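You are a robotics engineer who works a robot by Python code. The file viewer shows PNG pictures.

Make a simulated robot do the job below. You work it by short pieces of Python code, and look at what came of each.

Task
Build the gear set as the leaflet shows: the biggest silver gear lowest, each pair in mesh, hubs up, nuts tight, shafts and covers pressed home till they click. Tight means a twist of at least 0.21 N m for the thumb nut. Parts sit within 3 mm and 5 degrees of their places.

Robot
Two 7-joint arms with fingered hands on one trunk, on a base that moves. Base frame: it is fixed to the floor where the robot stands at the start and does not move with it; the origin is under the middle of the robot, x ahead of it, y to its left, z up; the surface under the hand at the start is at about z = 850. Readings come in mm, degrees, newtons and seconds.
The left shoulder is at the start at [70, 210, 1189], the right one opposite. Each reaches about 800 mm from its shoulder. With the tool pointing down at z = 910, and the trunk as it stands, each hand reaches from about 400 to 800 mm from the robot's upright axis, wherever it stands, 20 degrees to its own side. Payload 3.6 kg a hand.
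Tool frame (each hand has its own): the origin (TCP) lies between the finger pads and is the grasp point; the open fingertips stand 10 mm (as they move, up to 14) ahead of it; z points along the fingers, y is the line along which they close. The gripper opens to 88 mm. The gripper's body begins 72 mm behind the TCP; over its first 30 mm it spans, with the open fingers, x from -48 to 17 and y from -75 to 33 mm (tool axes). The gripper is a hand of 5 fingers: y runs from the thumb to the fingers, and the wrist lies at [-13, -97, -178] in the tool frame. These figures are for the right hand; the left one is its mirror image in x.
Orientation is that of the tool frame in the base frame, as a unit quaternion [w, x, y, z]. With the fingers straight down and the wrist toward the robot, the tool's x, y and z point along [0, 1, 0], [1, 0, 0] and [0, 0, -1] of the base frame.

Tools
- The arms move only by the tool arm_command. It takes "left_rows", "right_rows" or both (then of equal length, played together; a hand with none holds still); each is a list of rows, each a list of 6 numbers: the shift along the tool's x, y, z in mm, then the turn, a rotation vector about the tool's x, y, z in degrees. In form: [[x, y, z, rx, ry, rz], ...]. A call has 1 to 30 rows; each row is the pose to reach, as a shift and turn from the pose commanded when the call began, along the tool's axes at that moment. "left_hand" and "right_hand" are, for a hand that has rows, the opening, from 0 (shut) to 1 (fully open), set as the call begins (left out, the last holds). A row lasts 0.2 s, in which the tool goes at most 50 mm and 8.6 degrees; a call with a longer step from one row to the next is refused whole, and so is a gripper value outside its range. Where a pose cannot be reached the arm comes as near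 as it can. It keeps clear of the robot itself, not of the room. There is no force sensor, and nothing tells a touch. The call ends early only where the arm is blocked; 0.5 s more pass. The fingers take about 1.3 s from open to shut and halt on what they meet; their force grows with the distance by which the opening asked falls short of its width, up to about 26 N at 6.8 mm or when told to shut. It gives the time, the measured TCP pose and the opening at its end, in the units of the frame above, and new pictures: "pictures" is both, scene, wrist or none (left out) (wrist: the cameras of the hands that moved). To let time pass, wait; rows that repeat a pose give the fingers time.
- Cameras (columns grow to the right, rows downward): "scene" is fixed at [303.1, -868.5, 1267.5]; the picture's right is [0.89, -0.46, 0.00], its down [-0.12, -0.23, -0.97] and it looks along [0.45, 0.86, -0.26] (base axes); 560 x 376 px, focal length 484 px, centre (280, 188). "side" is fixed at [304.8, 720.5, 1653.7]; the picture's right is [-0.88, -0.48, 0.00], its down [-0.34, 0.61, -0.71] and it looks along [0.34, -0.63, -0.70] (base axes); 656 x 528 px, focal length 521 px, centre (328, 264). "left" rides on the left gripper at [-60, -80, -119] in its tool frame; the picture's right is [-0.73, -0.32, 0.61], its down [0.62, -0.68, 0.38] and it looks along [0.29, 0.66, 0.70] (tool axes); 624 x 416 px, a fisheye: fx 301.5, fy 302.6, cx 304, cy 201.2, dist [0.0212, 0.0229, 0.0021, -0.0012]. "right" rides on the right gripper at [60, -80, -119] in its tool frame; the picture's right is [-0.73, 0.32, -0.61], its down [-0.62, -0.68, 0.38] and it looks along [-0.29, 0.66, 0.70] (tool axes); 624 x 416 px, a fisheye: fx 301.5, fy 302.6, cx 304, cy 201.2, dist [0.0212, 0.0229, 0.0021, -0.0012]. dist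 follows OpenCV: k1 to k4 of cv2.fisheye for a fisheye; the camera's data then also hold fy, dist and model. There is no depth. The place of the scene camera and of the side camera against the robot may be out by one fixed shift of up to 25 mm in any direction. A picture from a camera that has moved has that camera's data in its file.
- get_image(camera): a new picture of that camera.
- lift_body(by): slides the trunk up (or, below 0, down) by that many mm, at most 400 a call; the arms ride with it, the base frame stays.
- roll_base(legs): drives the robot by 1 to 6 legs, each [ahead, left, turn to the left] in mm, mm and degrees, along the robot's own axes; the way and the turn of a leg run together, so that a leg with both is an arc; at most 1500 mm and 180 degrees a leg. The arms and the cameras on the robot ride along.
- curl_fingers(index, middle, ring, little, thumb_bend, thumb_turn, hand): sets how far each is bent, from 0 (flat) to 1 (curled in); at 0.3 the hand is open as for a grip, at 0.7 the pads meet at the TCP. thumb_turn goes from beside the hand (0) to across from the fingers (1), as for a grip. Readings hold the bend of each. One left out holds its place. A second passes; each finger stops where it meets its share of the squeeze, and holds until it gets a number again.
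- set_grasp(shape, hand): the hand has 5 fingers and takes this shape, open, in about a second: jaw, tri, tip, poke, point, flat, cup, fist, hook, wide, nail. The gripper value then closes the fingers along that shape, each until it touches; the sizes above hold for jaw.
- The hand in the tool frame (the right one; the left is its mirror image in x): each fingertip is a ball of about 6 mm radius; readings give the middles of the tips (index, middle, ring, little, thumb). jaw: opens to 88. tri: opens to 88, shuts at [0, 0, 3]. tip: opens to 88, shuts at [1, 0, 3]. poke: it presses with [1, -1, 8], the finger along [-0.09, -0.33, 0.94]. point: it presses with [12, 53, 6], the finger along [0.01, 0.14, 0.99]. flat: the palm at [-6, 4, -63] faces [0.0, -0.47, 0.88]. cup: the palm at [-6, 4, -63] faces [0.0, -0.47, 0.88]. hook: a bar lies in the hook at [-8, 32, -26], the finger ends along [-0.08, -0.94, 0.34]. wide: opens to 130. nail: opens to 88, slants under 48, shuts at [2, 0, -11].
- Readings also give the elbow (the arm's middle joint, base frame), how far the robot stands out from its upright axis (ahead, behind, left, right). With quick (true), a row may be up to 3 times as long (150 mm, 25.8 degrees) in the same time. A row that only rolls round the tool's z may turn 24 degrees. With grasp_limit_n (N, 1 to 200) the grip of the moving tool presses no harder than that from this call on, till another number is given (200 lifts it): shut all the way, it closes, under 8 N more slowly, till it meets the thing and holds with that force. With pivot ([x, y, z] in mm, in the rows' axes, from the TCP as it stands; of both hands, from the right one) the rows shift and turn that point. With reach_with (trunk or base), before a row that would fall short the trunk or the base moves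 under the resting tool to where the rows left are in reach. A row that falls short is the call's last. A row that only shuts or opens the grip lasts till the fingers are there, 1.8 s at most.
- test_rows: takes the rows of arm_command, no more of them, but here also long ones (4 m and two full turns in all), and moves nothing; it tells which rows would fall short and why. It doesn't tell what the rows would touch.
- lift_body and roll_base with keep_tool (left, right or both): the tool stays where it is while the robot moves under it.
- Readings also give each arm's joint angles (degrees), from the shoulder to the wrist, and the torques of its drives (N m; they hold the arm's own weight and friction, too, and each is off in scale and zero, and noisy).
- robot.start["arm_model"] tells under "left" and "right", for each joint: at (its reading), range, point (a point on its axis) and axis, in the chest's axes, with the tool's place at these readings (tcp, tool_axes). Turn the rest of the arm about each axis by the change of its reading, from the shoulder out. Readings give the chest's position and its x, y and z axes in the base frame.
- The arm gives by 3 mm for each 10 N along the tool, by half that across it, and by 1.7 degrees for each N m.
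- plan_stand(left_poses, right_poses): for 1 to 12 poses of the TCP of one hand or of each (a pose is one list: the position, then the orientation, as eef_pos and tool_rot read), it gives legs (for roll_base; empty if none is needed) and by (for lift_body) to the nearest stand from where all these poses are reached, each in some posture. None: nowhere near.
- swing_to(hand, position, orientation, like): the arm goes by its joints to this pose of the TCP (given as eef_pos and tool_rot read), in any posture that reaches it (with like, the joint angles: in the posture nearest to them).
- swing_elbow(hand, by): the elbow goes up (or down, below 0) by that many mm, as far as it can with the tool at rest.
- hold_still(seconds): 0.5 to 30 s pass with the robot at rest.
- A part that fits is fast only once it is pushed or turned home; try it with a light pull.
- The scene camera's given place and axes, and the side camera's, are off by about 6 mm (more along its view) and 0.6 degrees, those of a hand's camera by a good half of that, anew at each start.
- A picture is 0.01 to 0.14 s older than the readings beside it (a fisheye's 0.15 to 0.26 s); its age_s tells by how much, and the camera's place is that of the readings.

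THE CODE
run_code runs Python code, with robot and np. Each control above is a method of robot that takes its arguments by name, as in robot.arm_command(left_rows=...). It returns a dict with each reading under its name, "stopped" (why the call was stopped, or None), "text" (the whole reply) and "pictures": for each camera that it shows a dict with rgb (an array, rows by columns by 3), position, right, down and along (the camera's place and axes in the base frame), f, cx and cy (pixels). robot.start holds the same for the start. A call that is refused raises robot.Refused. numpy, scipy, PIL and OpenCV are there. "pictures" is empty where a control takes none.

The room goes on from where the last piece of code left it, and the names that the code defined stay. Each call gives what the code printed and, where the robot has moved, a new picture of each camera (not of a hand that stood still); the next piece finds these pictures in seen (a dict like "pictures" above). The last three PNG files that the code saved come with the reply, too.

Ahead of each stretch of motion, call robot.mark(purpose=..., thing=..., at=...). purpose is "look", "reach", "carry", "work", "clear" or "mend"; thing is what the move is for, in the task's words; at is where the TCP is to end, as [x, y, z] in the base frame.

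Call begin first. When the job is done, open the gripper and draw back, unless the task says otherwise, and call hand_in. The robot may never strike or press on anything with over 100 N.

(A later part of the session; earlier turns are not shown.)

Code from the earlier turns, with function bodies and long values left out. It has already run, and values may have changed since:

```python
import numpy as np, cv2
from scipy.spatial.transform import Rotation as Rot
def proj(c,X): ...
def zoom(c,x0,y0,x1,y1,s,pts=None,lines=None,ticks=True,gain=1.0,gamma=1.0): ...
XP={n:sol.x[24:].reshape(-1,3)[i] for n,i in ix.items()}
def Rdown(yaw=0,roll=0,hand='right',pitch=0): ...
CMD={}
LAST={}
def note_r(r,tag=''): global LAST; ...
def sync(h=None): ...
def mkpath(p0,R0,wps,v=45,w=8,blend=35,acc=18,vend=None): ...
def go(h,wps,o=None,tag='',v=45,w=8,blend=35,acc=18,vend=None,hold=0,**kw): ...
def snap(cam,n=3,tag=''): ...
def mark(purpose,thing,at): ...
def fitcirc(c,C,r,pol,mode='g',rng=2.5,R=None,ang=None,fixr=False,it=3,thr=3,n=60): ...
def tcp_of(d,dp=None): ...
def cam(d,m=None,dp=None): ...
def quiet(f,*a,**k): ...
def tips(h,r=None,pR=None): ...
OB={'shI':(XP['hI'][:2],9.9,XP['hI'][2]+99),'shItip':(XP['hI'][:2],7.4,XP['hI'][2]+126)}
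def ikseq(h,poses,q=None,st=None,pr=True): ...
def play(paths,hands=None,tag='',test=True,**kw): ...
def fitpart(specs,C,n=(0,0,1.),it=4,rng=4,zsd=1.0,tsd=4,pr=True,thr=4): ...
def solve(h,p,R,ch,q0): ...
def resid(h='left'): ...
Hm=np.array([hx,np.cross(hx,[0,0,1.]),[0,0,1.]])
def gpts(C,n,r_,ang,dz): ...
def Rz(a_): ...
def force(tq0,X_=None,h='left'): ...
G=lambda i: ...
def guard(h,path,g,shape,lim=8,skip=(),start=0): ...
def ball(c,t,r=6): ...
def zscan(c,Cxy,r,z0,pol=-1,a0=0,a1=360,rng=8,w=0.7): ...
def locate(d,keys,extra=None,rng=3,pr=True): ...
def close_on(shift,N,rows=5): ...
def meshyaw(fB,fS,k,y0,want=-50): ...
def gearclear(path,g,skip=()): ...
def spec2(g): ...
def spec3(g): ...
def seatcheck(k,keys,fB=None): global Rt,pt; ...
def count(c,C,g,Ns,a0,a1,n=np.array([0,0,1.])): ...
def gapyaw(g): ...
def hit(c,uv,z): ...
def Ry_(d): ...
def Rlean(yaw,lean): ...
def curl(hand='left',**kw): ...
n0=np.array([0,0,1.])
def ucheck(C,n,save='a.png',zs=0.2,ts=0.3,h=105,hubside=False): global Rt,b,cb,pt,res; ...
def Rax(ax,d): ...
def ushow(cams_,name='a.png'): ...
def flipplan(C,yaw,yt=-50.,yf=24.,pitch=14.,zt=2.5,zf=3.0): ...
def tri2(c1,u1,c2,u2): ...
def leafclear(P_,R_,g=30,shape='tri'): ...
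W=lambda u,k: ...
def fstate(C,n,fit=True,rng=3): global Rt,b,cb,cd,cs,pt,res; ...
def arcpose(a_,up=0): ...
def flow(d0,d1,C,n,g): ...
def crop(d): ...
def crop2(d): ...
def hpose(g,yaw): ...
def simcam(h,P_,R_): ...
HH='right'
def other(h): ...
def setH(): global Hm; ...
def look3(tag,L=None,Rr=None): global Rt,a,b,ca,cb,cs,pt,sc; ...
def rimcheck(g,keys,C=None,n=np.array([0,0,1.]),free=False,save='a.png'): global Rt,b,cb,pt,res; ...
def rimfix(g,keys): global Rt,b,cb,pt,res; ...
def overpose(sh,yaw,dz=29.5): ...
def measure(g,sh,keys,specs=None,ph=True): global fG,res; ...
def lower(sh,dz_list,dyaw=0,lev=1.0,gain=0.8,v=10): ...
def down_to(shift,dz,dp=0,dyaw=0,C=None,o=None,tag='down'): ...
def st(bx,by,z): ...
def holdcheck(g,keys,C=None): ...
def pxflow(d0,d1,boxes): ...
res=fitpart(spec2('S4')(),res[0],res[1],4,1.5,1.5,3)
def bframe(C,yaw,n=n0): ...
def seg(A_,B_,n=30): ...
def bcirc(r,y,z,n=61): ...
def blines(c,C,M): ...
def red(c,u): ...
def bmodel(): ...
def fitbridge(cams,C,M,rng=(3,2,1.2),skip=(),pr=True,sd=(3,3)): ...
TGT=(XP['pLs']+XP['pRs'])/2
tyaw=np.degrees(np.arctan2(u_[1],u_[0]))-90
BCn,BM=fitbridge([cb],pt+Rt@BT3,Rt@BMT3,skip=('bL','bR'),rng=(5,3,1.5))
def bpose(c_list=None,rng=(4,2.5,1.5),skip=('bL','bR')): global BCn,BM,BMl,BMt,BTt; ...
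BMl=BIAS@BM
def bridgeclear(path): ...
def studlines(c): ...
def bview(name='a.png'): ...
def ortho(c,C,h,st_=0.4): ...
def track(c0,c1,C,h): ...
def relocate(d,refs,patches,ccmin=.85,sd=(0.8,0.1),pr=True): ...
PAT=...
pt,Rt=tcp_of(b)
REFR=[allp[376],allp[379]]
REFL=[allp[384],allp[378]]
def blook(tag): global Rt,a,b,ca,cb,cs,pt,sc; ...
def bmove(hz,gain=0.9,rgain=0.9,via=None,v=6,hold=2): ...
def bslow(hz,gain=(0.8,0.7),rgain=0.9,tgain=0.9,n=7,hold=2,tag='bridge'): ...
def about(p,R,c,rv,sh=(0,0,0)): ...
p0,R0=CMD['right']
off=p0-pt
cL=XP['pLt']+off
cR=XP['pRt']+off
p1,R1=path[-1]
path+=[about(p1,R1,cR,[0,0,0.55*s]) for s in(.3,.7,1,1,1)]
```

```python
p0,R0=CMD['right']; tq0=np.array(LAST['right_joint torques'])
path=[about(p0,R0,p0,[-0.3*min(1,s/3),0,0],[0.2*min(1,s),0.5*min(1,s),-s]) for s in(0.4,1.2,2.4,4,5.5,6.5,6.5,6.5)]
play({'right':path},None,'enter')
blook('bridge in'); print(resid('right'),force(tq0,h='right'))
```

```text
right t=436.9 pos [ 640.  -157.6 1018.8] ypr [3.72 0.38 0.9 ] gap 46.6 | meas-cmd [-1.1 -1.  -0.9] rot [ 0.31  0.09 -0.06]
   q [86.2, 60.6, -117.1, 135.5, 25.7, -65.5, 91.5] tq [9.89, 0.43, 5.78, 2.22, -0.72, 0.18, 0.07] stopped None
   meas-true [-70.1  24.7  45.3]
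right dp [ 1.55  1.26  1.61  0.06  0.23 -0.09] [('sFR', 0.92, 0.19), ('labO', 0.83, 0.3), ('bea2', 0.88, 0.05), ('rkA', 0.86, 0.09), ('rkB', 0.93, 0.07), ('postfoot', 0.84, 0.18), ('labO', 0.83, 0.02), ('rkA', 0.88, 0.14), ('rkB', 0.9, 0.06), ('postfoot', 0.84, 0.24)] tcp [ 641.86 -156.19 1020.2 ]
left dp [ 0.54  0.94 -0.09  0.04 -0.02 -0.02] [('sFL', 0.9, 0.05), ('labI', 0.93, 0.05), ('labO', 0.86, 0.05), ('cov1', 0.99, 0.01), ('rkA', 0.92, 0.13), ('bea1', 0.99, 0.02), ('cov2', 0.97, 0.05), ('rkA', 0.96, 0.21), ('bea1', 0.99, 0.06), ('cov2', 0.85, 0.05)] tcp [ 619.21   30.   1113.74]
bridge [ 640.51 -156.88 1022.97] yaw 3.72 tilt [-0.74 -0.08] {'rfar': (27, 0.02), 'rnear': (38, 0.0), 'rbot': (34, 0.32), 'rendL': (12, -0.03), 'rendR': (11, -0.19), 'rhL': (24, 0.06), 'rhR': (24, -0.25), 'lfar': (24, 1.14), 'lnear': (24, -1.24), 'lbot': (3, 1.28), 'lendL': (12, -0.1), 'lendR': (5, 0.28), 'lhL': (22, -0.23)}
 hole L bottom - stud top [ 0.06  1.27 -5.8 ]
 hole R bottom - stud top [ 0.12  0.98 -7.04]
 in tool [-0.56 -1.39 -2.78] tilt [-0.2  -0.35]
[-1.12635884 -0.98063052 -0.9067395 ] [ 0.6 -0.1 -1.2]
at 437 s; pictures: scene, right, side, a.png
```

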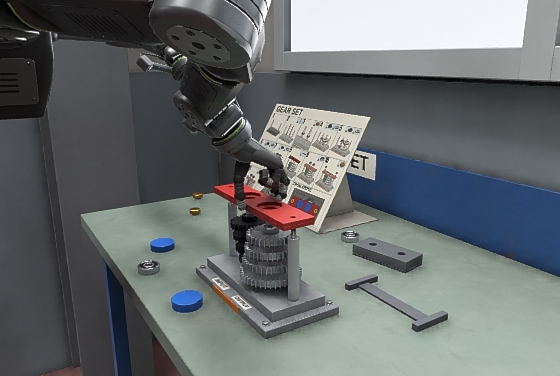

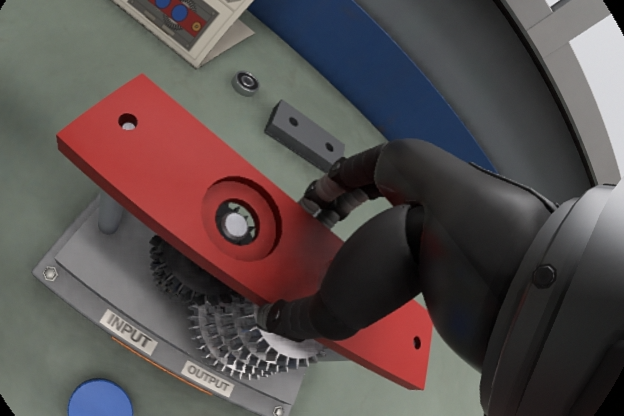

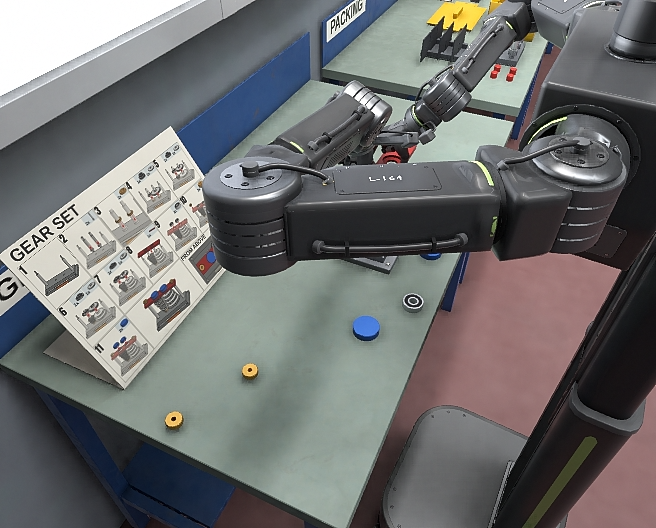

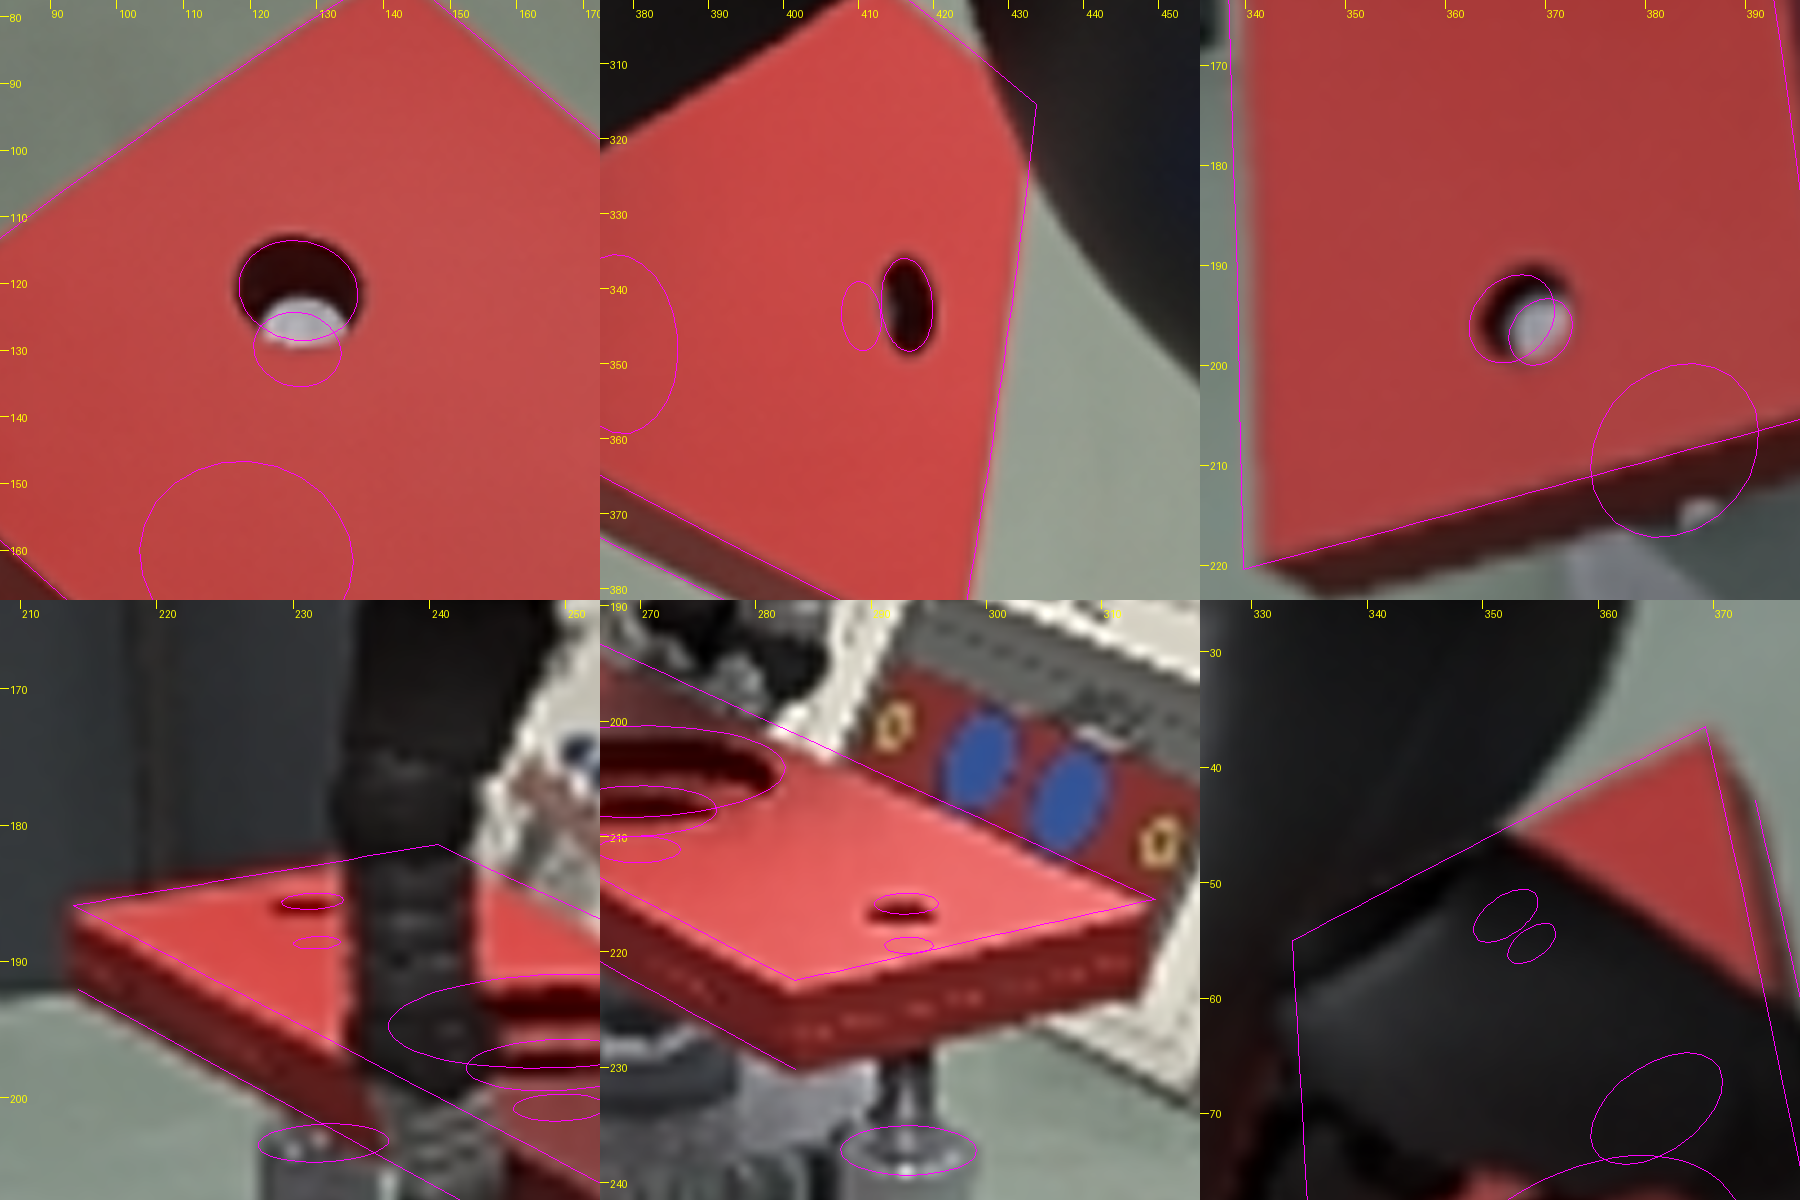

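```python
p0,R0=CMD['right']; tq0=np.array(LAST['right_joint torques'])
path=[about(p0,R0,p0,[-0.3*min(1,s/8),0,0],[0.3*min(1,s/3),0,-s]) for s in(1.5,4.5,9,13.5,17,19.5,21,21.7,21.7,21.7)]
play({'right':path},None,'seat')
blook('bridge seated'); print(resid('right'),force(tq0,h='right'))
```

```text
right t=439.0 pos [ 640.6 -157.   998. ] ypr [3.65 0.48 0.18] gap 46.6 | meas-cmd [-0.8 -0.4 -0. ] rot [-0.11 -0.02 -0.14]
   q [83.9, 59.1, -119.0, 133.2, 21.8, -64.6, 93.6] tq [9.54, 1.44, 5.4, 1.63, -0.55, 0.01, -0.01] stopped None
   meas-true [-69.7  25.4  46.2]
right dp [ 1.15  0.69 -0.05  0.06  0.05 -0.02] [('bea2', 0.9, 0.04), ('rkA', 0.95, 0.05), ('rkB', 0.93, 0.04), ('sFL', 0.87, 0.15), ('labO', 0.85, 0.11), ('bea2', 0.87, 0.14), ('rkA', 0.91, 0.1), ('rkB', 0.93, 0.04), ('postfoot', 0.89, 1.81)] tcp [ 641.42 -157.43  998.7 ]
left dp [ 0.67  0.63 -0.1   0.05  0.01 -0.03] [('labO', 0.99, 0.17), ('cov1', 0.92, 0.09), ('rkA', 0.96, 0.22), ('bea1', 0.99, 0.04), ('cov2', 0.9, 0.05), ('labO', 0.96, 0.08), ('cov1', 0.96, 0.12), ('rkA', 0.99, 0.13), ('rkB', 1.0, 0.14), ('bea1', 0.99, 0.07), ('cov2', 0.89, 0.07)] tcp [ 619.14   30.04 1113.78]
bridge [ 639.95 -158.28 1001.73] yaw 3.79 tilt [-0.65 -0.01] {'rfar': (27, 0.01), 'rnear': (35, -0.01), 'rbot': (29, 0.51), 'rendL': (12, -0.03), 'rendR': (10, -0.08), 'rhL': (18, 0.04), 'rhR': (18, -0.0), 'lfar': (25, 0.24), 'lnear': (32, -0.5), 'lbot': (3, 0.97), 'lendL': (12, -0.0), 'lendR': (2, 0.36), 'lhL': (18, 0.0), 'lhR': (2, 1.39)}
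 hole L bottom - stud top [ -0.64  -0.15 -27.15]
 hole R bottom - stud top [ -0.33  -0.43 -28.17]
 in tool [-0.74 -1.49 -3.04] tilt [-0.11 -0.29]
[-0.82635884 -0.38063052 -0.0067395 ] [0.2 1.3 1. ]
at 439 s; pictures: scene, right, side, a.png
```

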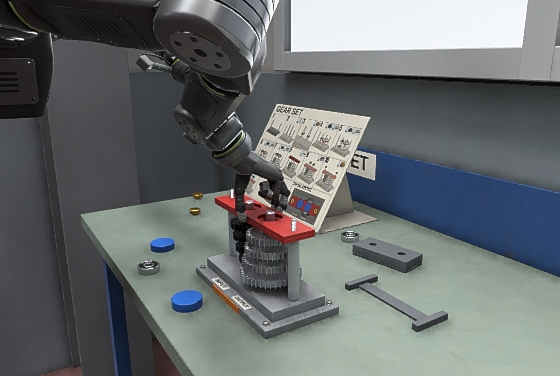

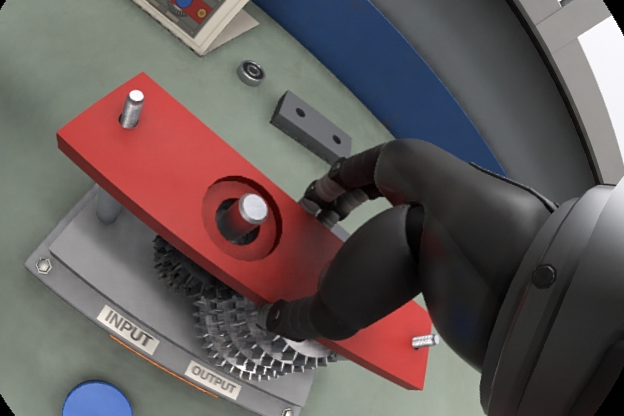

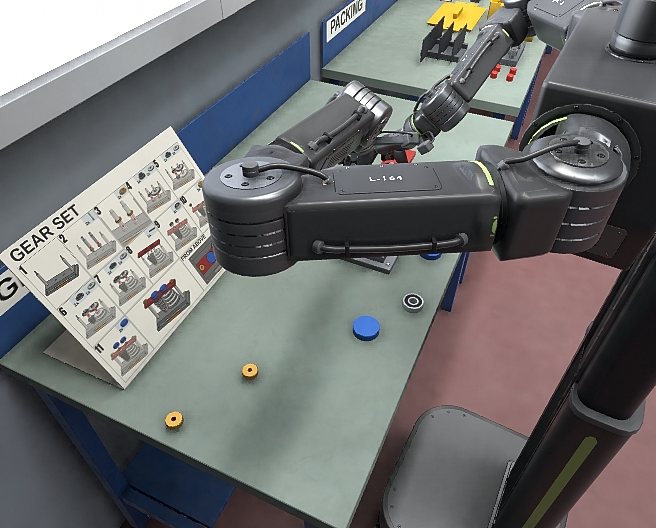

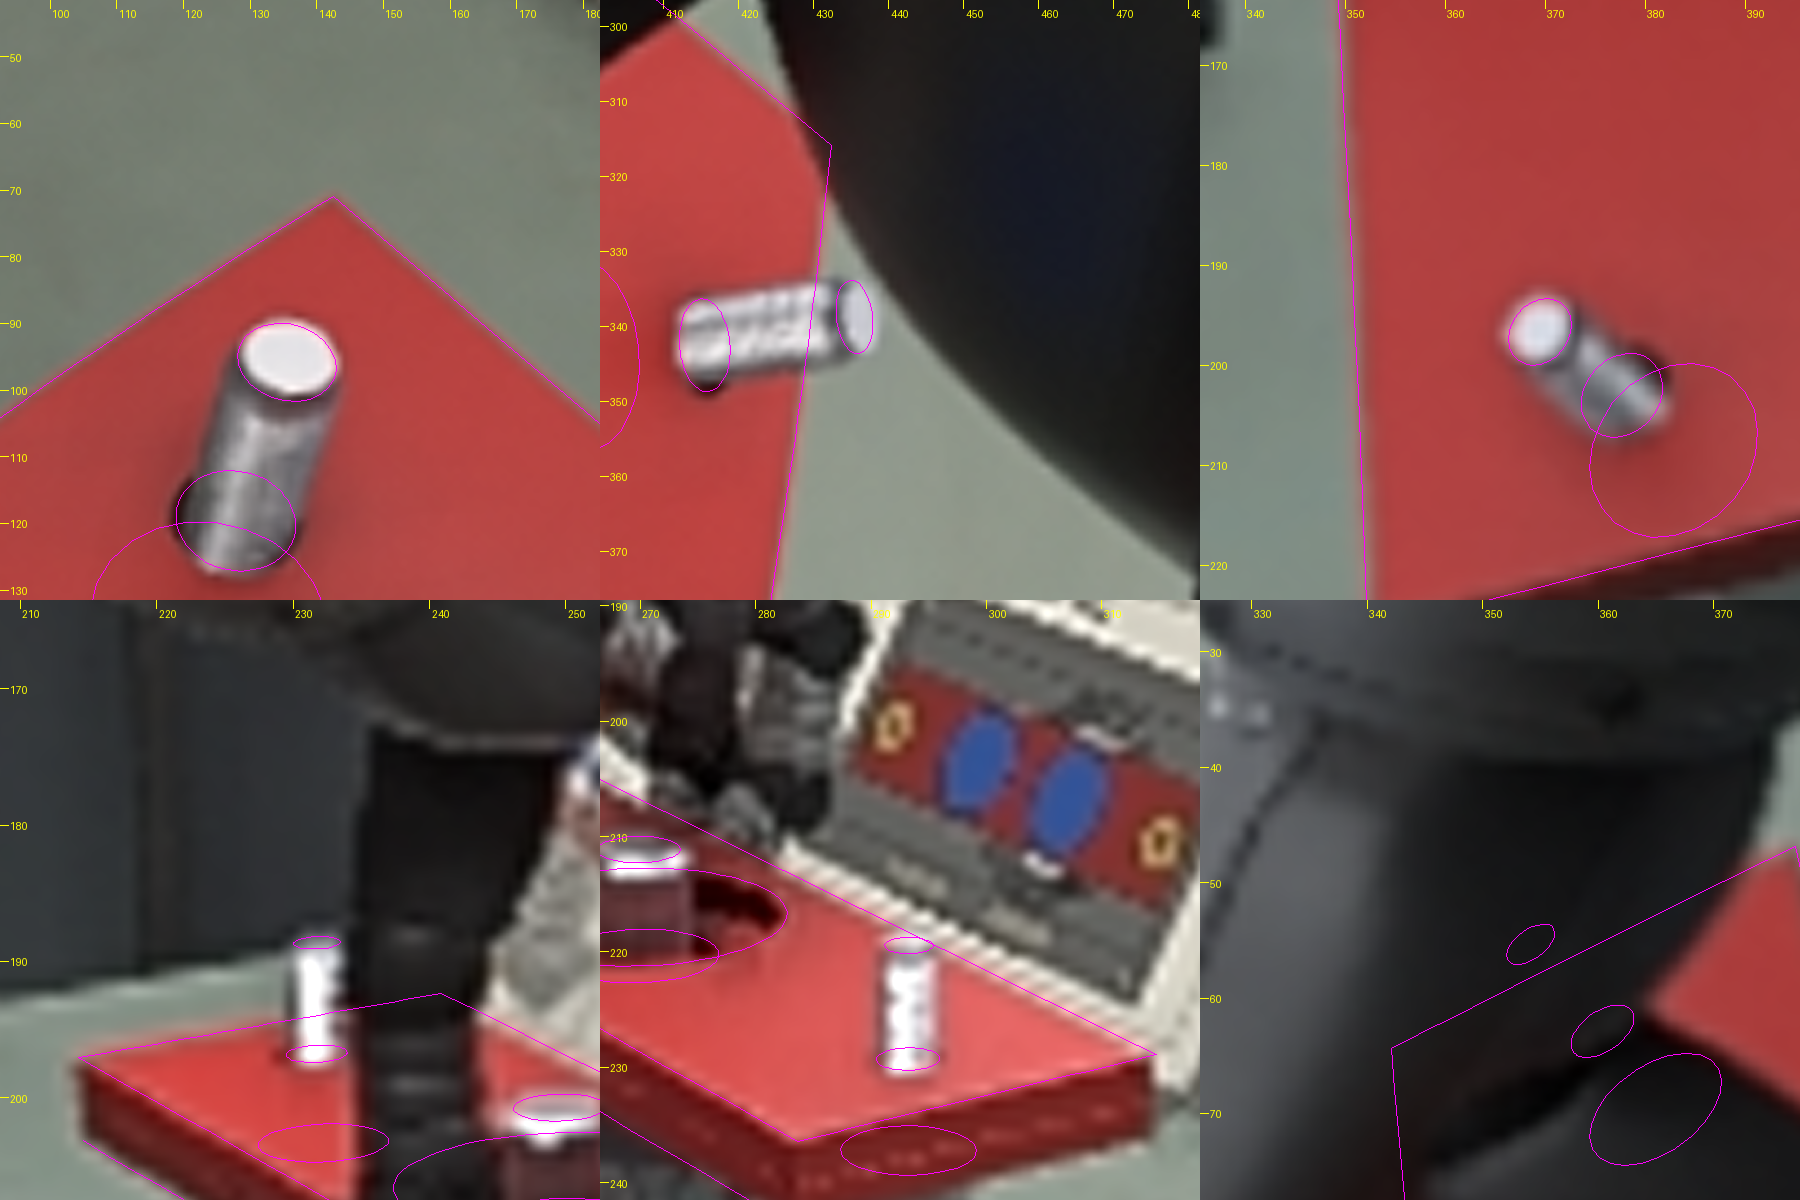

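```python
p0,R0=CMD['right']
mark('clear','red bridge',(p0+[0,0,50]).tolist())
p1=p0+[0,0,-1]
path=[(p1,R0)]*3+mkpath(p1,R0,[(p1+[0,0,48],R0)],v=22,acc=9)
play({'right':path},{'right':0.74},'release bridge')
r=robot.hold_still(seconds=0.5); note_r(r,'hold')
a=snap('left',4,'br done'); b=snap('right',4,'br done'); sc=snap('scene',3,'br done')
a['dp']=np.array([.45,.9,0,0,0,0]); b['dp']=np.array([.5,.3,.3,0,0,0])
relocate(b,REFR,PAT,ccmin=.8); relocate(a,REFL,PAT,ccmin=.85)
ca,cb,cs=cam(a),cam(b),cam(sc); pt,Rt=tcp_of(b)
BCn,BM=fitbridge([cb,ca],np.r_[TGT[:2],1000.6],Rz(tyaw),skip=('bL','bR','hL','hR'))
_=fitbridge([cb],np.r_[TGT[:2],1000.6],Rz(tyaw),skip=('bL','bR','hL','hR'))
dBD=b; dBDl=a
bview()
for bx,z in((268,1326),(275,1326),(262,1290)):
    print(bx,z,[(yw,solve('right',np.array([929.5,-26.4,862]),Rdown(yw),st(bx,28,z),[80,10,-90,50,70,-50,0])[0].round().tolist()) for yw in(5,15,25)])
```

```text
right t=441.0 pos [ 640.8 -155.8 1044.2] ypr [3.73 0.48 0.18] gap 67.6 | meas-cmd [-0.6  0.8 -0.8] rot [-0.11 -0.02 -0.06]
   q [89.5, 61.7, -115.4, 137.9, 30.5, -67.7, 89.1] tq [9.38, 0.97, 4.93, 1.6, -0.34, 0.08, -0.03] stopped None
   meas-true [-69.6  26.6  45.4]
right dp [ 0.45  0.54 -0.15  0.01 -0.02  0.09] [('cov1', 0.94, 0.16), ('bea2', 0.92, 0.04), ('rkB', 0.84, 0.05), ('cov1', 0.81, 0.2), ('bea2', 0.93, 0.15), ('rkA', 0.98, 0.02), ('rkB', 0.99, 0.02)] tcp [ 641.03 -156.84 1044.65]
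left dp [ 0.48  0.54  0.02  0.04 -0.04 -0.04] [('cov1', 0.98, 0.04), ('rkA', 0.97, 0.23), ('bea1', 0.99, 0.03), ('cov2', 0.95, 0.04), ('sFR', 0.93, 0.08), ('cov1', 0.9, 0.07), ('rkA', 0.91, 0.12), ('bea1', 0.97, 0.09), ('cov2', 0.89, 0.08)] tcp [ 618.93   29.91 1113.82]
bridge [ 639.82 -158.37 1001.51] yaw 3.86 tilt [-0.21 -0.05] {'rfar': (35, -0.04), 'rnear': (37, -0.06), 'rbot': (28, 0.44), 'rendL': (12, -0.03), 'rendR': (10, -0.08), 'lfar': (47, 0.14), 'lnear': (30, -0.3), 'lbot': (8, 0.71), 'lendL': (12, -0.0), 'lendR': (6, 0.06)}
bridge [ 639.94 -157.96 1001.24] yaw 3.73 tilt [-0.69  0.25] {'rfar': (35, -0.0), 'rnear': (37, -0.07), 'rbot': (28, 0.23), 'rendL': (12, -0.01), 'rendR': (10, -0.17)}
268 1326 [(5, [60.0, 3.0, -91.0, 33.0, 43.0, -35.0, 50.0]), (15, [60.0, 4.0, -90.0, 33.0, 54.0, -30.0, 32.0]), (25, [60.0, 4.0, -88.0, 29.0, 71.0, -27.0, 6.0])]
275 1326 [(5, [59.0, 5.0, -89.0, 39.0, 39.0, -37.0, 53.0]), (15, [59.0, 7.0, -89.0, 38.0, 49.0, -32.0, 36.0]), (25, [60.0, 7.0, -89.0, 35.0, 66.0, -28.0, 13.0])]
262 1290 [(5, [63.0, 7.0, -89.0, 43.0, 42.0, -41.0, 52.0]), (15, [63.0, 9.0, -89.0, 42.0, 52.0, -36.0, 36.0]), (25, [64.0, 9.0, -89.0, 39.0, 66.0, -32.0, 15.0])]
at 441 s; pictures: scene, right, side, a.png
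```

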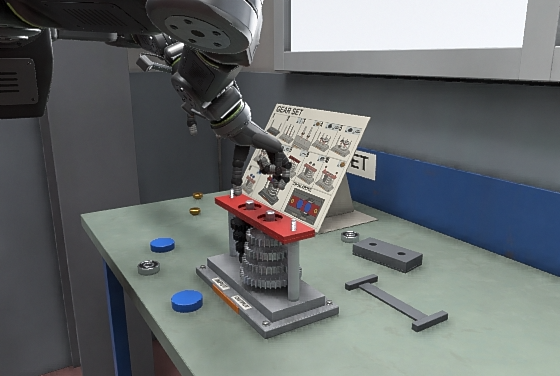

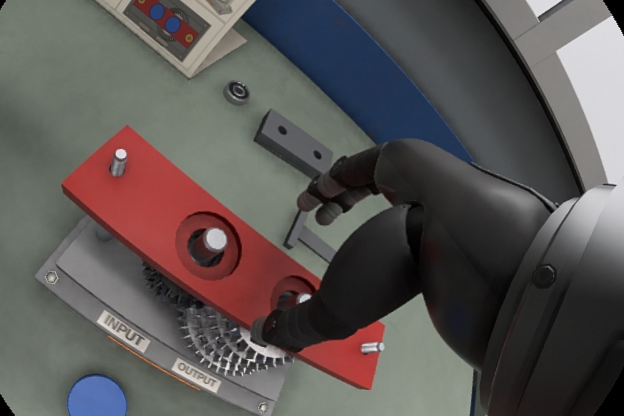

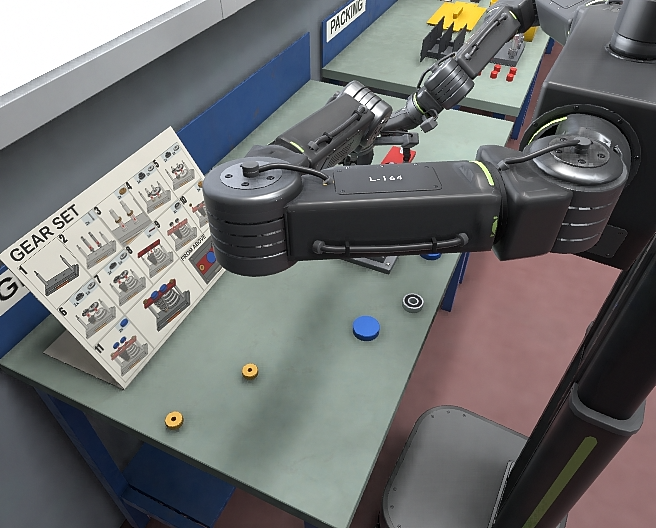

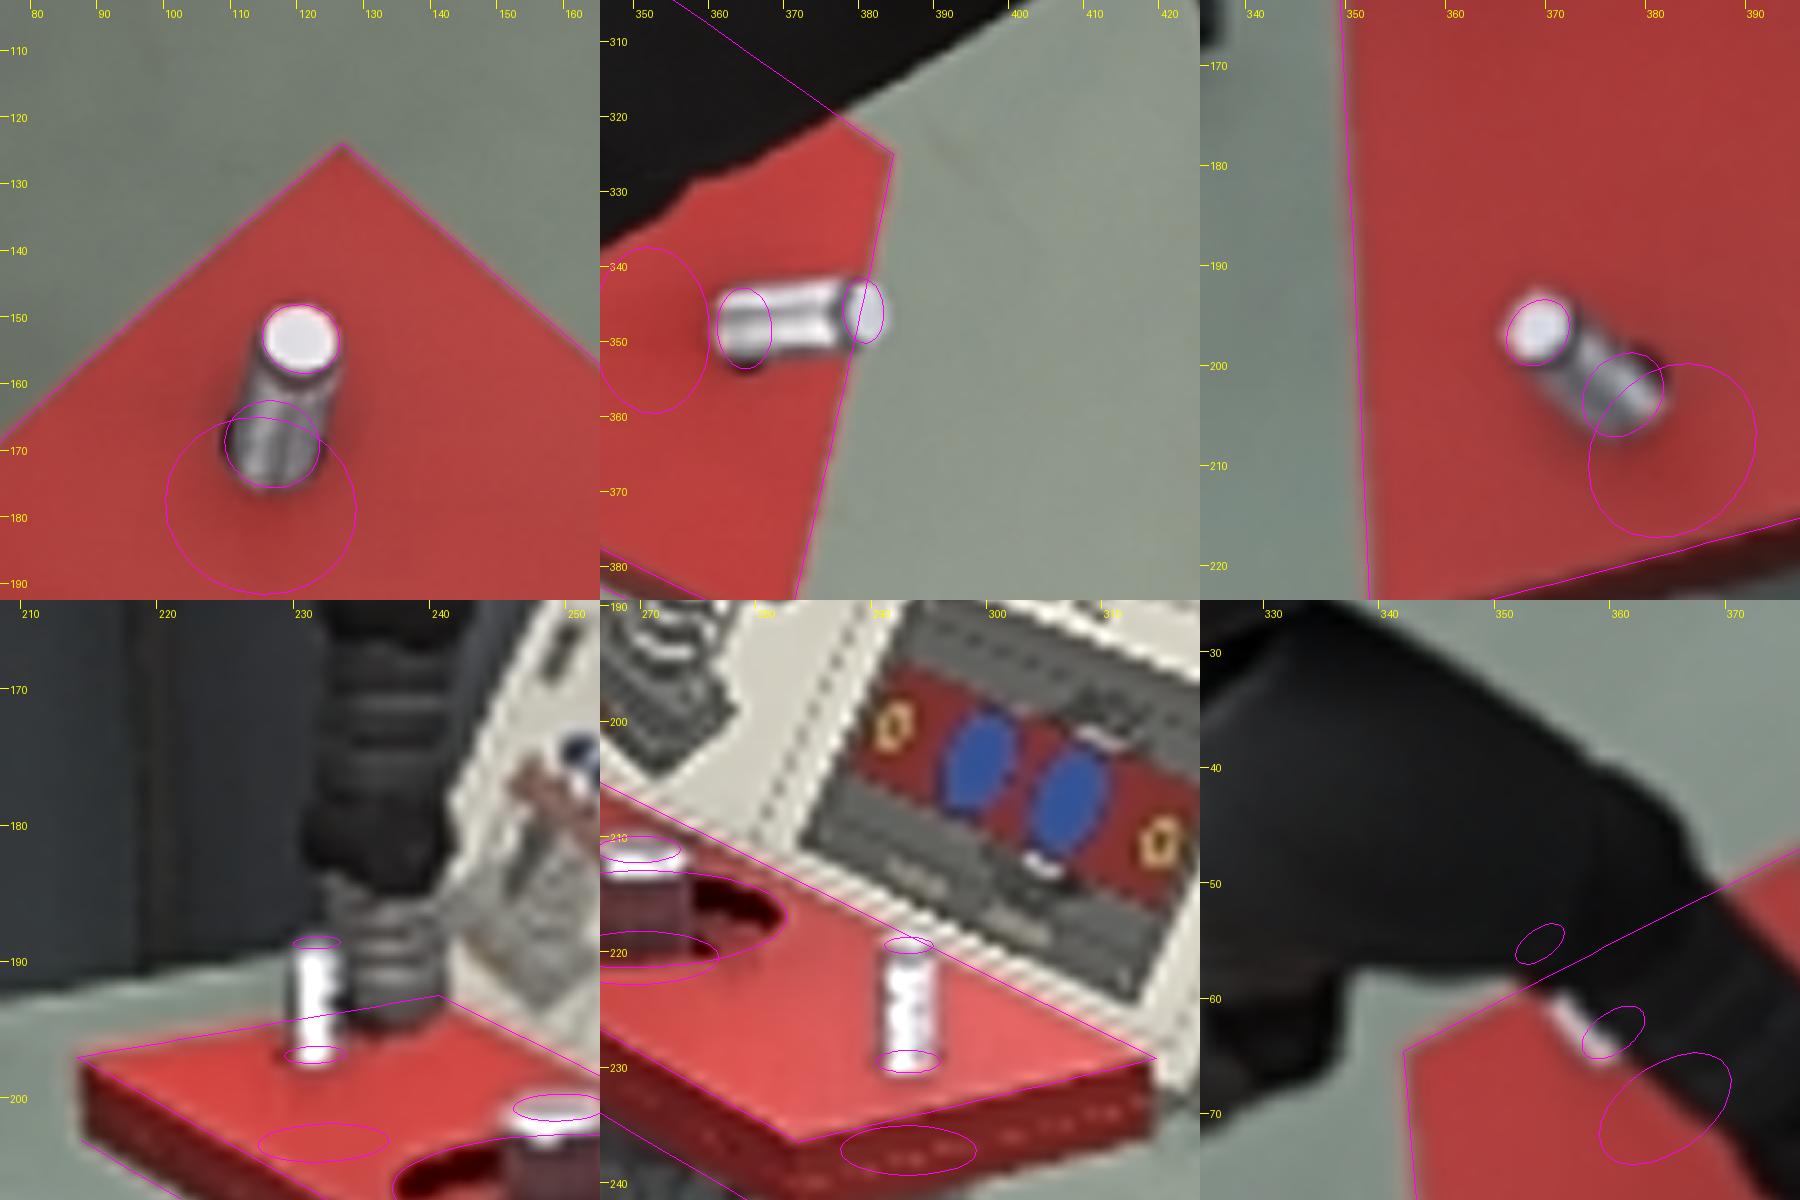

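```python
ZBR=1001.3
ub=(XP['pLs']-XP['pRs']); ub/=np.linalg.norm(ub)
for i,y in enumerate(np.linspace(-98,98,9)): OB['br%d'%i]=((TGT+ub*y)[:2],32.0,ZBR)
Rb2=Rdown(12); Pb2=np.r_[XP['bea2'][:2],862.4]
mark('reach','far bearing',Pb2.tolist())
r=robot.roll_base(legs=[[50,0,0]]); note_r(r,'roll'); print(r['stopped'],r['robot x, y, heading']); sync()
p0,R0=CMD['right']
path=mkpath(p0,R0,[(np.array([790,-145,1030.]),Rb2),(Pb2+[-15,-12,75],Rb2),(Pb2+[0,0,30],Rb2)],v=42,acc=12,blend=35)
print(len(path)); guard('right',path,38,'tri',lim=12)
_=ikseq('right',[path[len(path)//2],path[-1],(Pb2,Rb2)])
play({'right':path+[path[-1]]},{'right':0.62},'to bea2')
b=snap('right',4,'bea2'); locate(b,['rkA','rkB']); cb=cam(b); pt,Rt=tcp_of(b); setH()
u=proj(cb,XP['bea2']); h=55
zoom(cb,int(u[0])-h,int(u[1])-h,int(u[0])+h,int(u[1])+h,8,lines=[proj(cb,gpts(XP['bea2'],n0,r_,np.arange(0,361,6),dz)) for r_,dz in((7.5,0),(21,0),(21,-14.3))]).save('a.png')
```

```text
None [273.8, 27.1, -0.2]
11
clear [('table', np.float64(30.2), 10, [0.0, -38.0, 3.0]), ('br4', np.float64(31.5), 1, [0.0, -38.0, 3.0]), ('br3', np.float64(32.4), 0, [0.0, -38.0, 3.0]), ('br5', np.float64(32.5), 0, [0.0, -38.0, 3.0])]
    [848. -95. 987.] [  84.   36. -113.   94.   43.  -45.   73.] err 0.0 margin 34.0 elbow [ 604. -342. 1294.] wrist [ 756. -128. 1165.]
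    [929. -26. 892.] [  70.    8. -110.   46.   57.  -31.   54.] err 0.0 margin 31.0 elbow [ 627. -202. 1216.] wrist [ 837.  -59. 1070.]
    [929. -26. 862.] [  65.    4. -109.   35.   60.  -27.   48.] err 0.0 margin 27.0 elbow [ 618. -177. 1194.] wrist [ 837.  -59. 1040.]
right t=446.9 pos [929.2 -27.  889.8] ypr [12.09  0.07  0.09] gap 54.8 | meas-cmd [-0.3 -0.6 -2.6] rot [ 0.09 -0.07  0.09]
   q [70.8, 8.7, -112.4, 47.6, 55.9, -30.4, 56.9] tq [15.42, -0.44, 3.95, -0.85, -0.05, 0.38, 0.0] stopped None
   meas-true [-53.3 175.6  44.1]
locate right ['rkA', 'rkB'] dp [ 1.84  0.22  0.31 -0.04 -0.01  0.05] max res px 0.14 tcp [931.58 -26.68 890.34] [12.13  0.11  0.04]
at 447 s; pictures: scene, right, left, side, a.png
```

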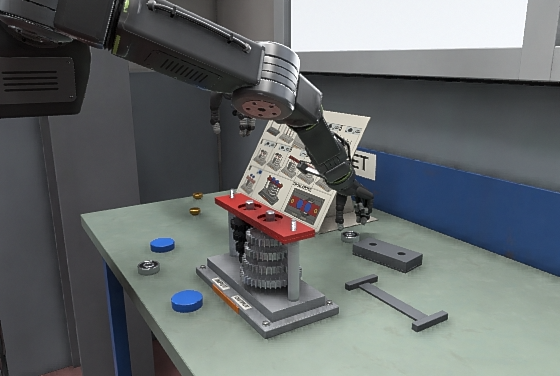

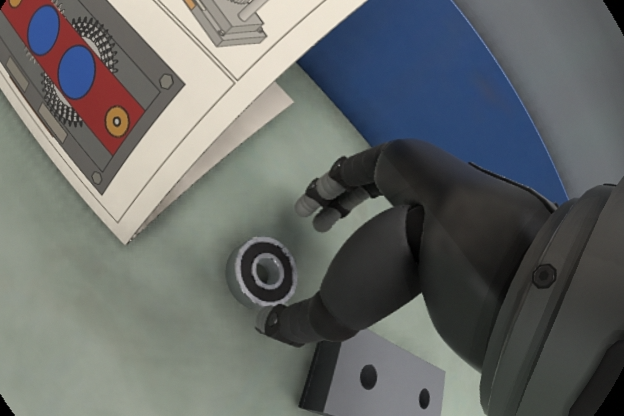

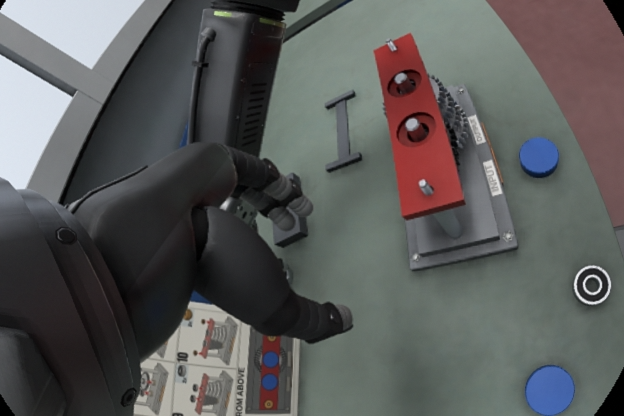

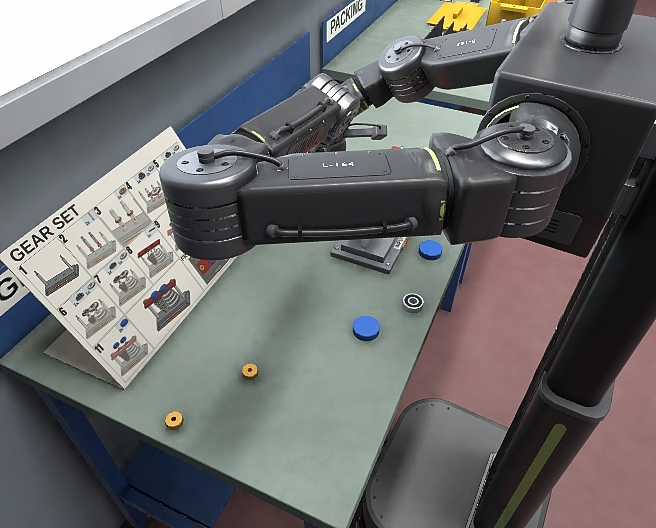

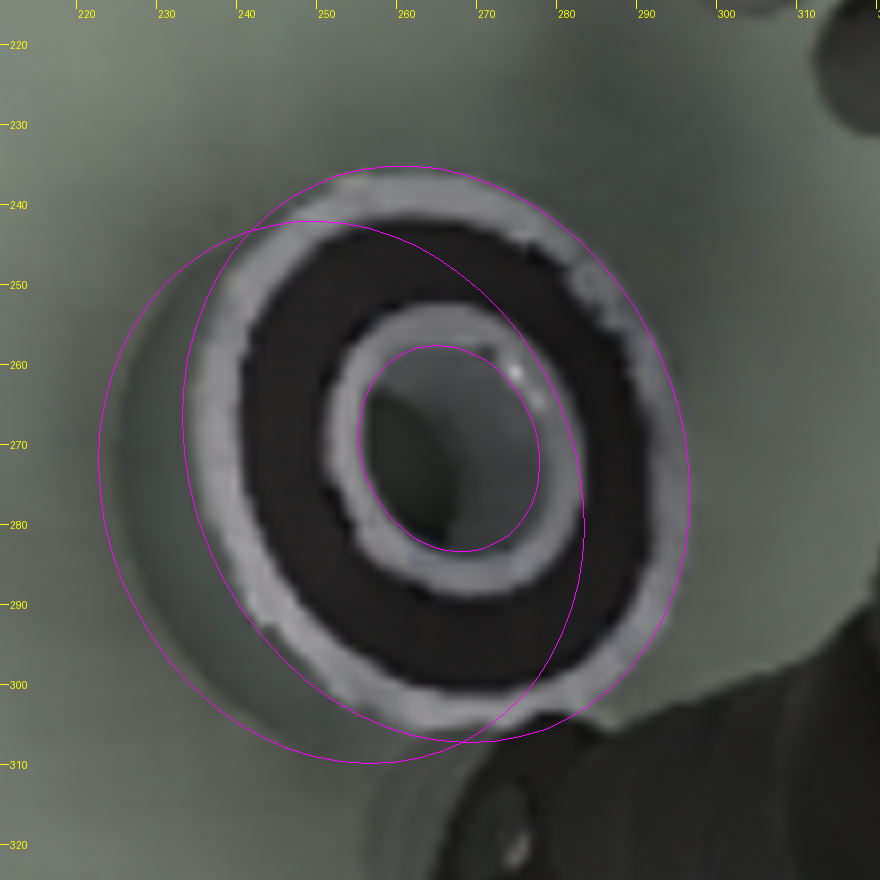

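```python
for r_,pol in((17.3,1),(10.5,-1),(20.3,-1),(7.6,1)):
    f=fitcirc(cb,XP['bea2'],r_,pol,'g',1.5); print(r_,None if f is None else (f['C'].round(2),round(f['r'],2),round(f['share'],2)))
f=fitcirc(cb,XP['bea2'],17.3,1,'g',1.5); Cb=f['C']
print('bottom',zscan(cb,Cb[:2],20.2,851,pol=1,a0=120,a1=200,rng=4)[0]+884.35)
tq_free=np.array(LAST['right_joint torques'])
p0,R0=CMD['right']; P1=p0+(np.r_[Cb[:2],861.8]-pt)
play({'right':mkpath(p0,R0,[(P1+[0,0,13],R0),(P1,R0)],v=12,acc=5,blend=3)+[(P1,R0)]},None,'down')
def ringfit(C,n=n0,zs=1.5,ts=3,cams=None,rng=3,pr=True):
    sp=[(c,r_,0,pol,'g',0) for c in (cams or [cb]) for r_,pol in((17.35,1),(10.5,-1))]
    r_=quiet(fitpart,sp,C,n,4,rng,zs,ts); return fitpart(sp,r_[0],r_[1],4,1.2,zs,ts,pr)
def ringlook(keys,C,n=n0,zs=1.5,ts=3,H_=13.5):
    global b,cb,pt,Rt,res
    b=snap(HH,4,'ring'); locate(b,keys); cb=cam(b); pt,Rt=tcp_of(b); setH()
    res=ringfit(C,n,zs,ts); T=tips(HH,pR=(pt,Rt))
    print('in tool',(Rt.T@(res[0]-pt)).round(2),'tips (r,x,under top)',[(round(float(np.hypot(*t[:2])),1),round(float(Hm[0]@t),1),round(float(-t@res[1]),1)) for t in (T-res[0])[[0,1,4]]],'gap',LAST[HH+'_finger_gap'])
    u=proj(cb,res[0]-[0,0,6]); h=75
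    zoom(cb,int(u[0])-h,int(u[1])-h,int(u[0])+h,int(u[1])+h,5,lines=[proj(cb,gpts(res[0],res[1],r_,np.arange(0,361,6),dz)) for r_,dz in((7.6,0),(17.35,0),(20.2,-H_))]+[ball(cb,t) for t in T[[0,1,4]]],gamma=.8).save('a.png')
ringlook(['rkA','rkB'],Cb,zs=.3,ts=.3)
```

```text
17.3 (array([929.78, -26.98, 864.65]), np.float64(17.57), np.float64(0.83))
10.5 (array([930.05, -26.97, 864.65]), np.float64(10.66), np.float64(0.95))
20.3 (array([929.92, -26.88, 864.65]), np.float64(20.5), np.float64(0.73))
7.6 (array([929.77, -26.96, 864.65]), np.float64(7.9), np.float64(0.77))
bottom 850.25
right t=448.1 pos [928.2 -28.  861.9] ypr [12.09  0.07  0.09] gap 54.8 | meas-cmd [ 0.5 -1.3 -2. ] rot [ 0.09 -0.07  0.09]
   q [66.6, 5.5, -111.8, 39.4, 57.7, -26.9, 52.7] tq [15.45, -0.68, 3.02, -0.8, -0.18, 0.44, -0.02] stopped None
   meas-true [-52.6 173.9  44.8]
locate right ['rkA', 'rkB'] dp [ 0.83 -0.22  1.94 -0.05  0.01  0.05] max res px 0.13 tcp [929.65 -27.83 863.41] [12.14  0.03  0.06]
part [929.42 -26.21 864.93] tilt [0.68 0.33] inliers [61, 66] bias [0.33 0.65]
in tool [ 1.64  0.12 -1.52] tips (r,x,under top) [(34.5, 5.7, 5.1), (34.1, -8.6, 4.6), (34.2, -1.3, 3.7)] gap 54.8
at 448 s; pictures: scene, right, side, a.png
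```

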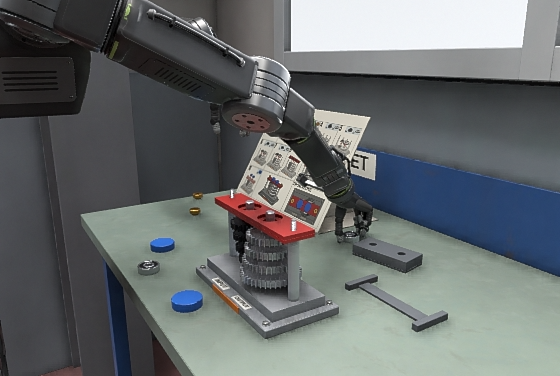

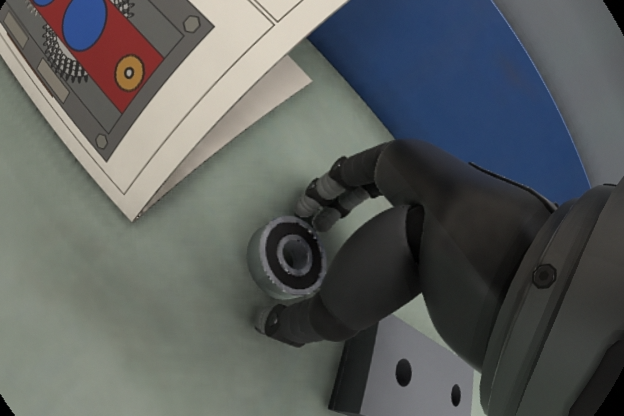

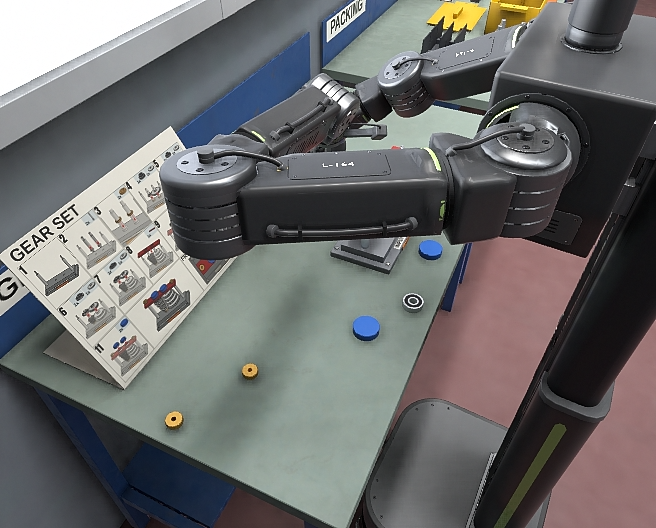

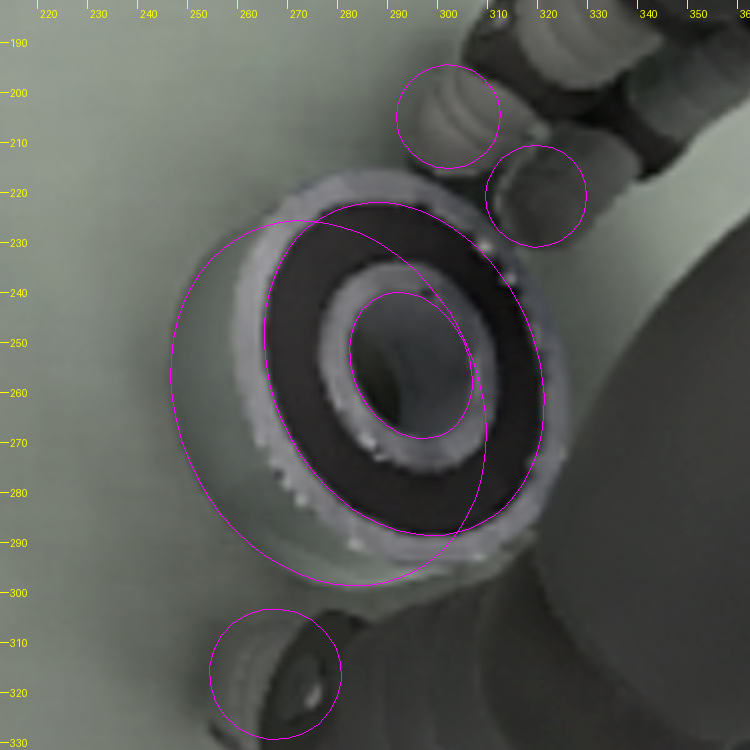

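```python
p0,R0=CMD['right']; P1=p0+1.3*Hm[0]+[0,0,-0.8]
play({'right':[(P1,R0)]*6},{'right':0.0},'close',grasp_limit_n=10)
def ringfit(C,n=n0,zs=1.5,ts=3,cams=None,rng=3,pr=True):
    sp=[(c,r_,0,pol,'g',0) for c in (cams or [cb]) for r_,pol in((17.85,1),(11.0,-1))]
    r_=quiet(fitpart,sp,C,n,4,rng,zs,ts); return fitpart(sp,r_[0],r_[1],4,1.2,zs,ts,pr)
ringlook(['rkA','rkB'],res[0]-[0,0,1],zs=1.5,ts=1); print(LAST['right_fingertips'],force(tq_free,h='right'))
```

```text
right t=450.8 pos [926.  -26.6 861.6] ypr [12.09  0.07  0.09] gap 35.5 | meas-cmd [-1.4 -1.2 -1.5] rot [ 0.09 -0.07  0.09]
   q [66.7, 5.7, -111.9, 40.0, 56.8, -27.1, 53.8] tq [16.61, 0.07, 3.36, -0.41, -0.22, 0.36, 0.08] stopped None
   meas-true [-55.2 174.   45.3]
locate right ['rkA', 'rkB'] dp [1.44 0.11 0.16 0.01 0.01 0.06] max res px 0.15 tcp [928.38 -26.42 861.79] [12.15  0.05  0.02]
part [928.27 -26.22 863.64] tilt [ 0.1  -0.76] inliers [58, 62] bias [0.   0.02]
in tool [ 0.22 -0.07 -1.86] tips (r,x,under top) [(25.1, 6.9, 4.9), (24.7, -7.2, 4.7), (24.8, 0.0, 4.4)] gap 35.5
[[7.1, 24.1, 2.9], [-7.0, 23.6, 2.9], [-21.3, -4.9, -53.7], [-31.1, -5.2, -59.7], [0.3, -24.9, 2.5]] [ 0.5  0.8 -2.1]
at 451 s; pictures: scene, right, side, a.png
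```

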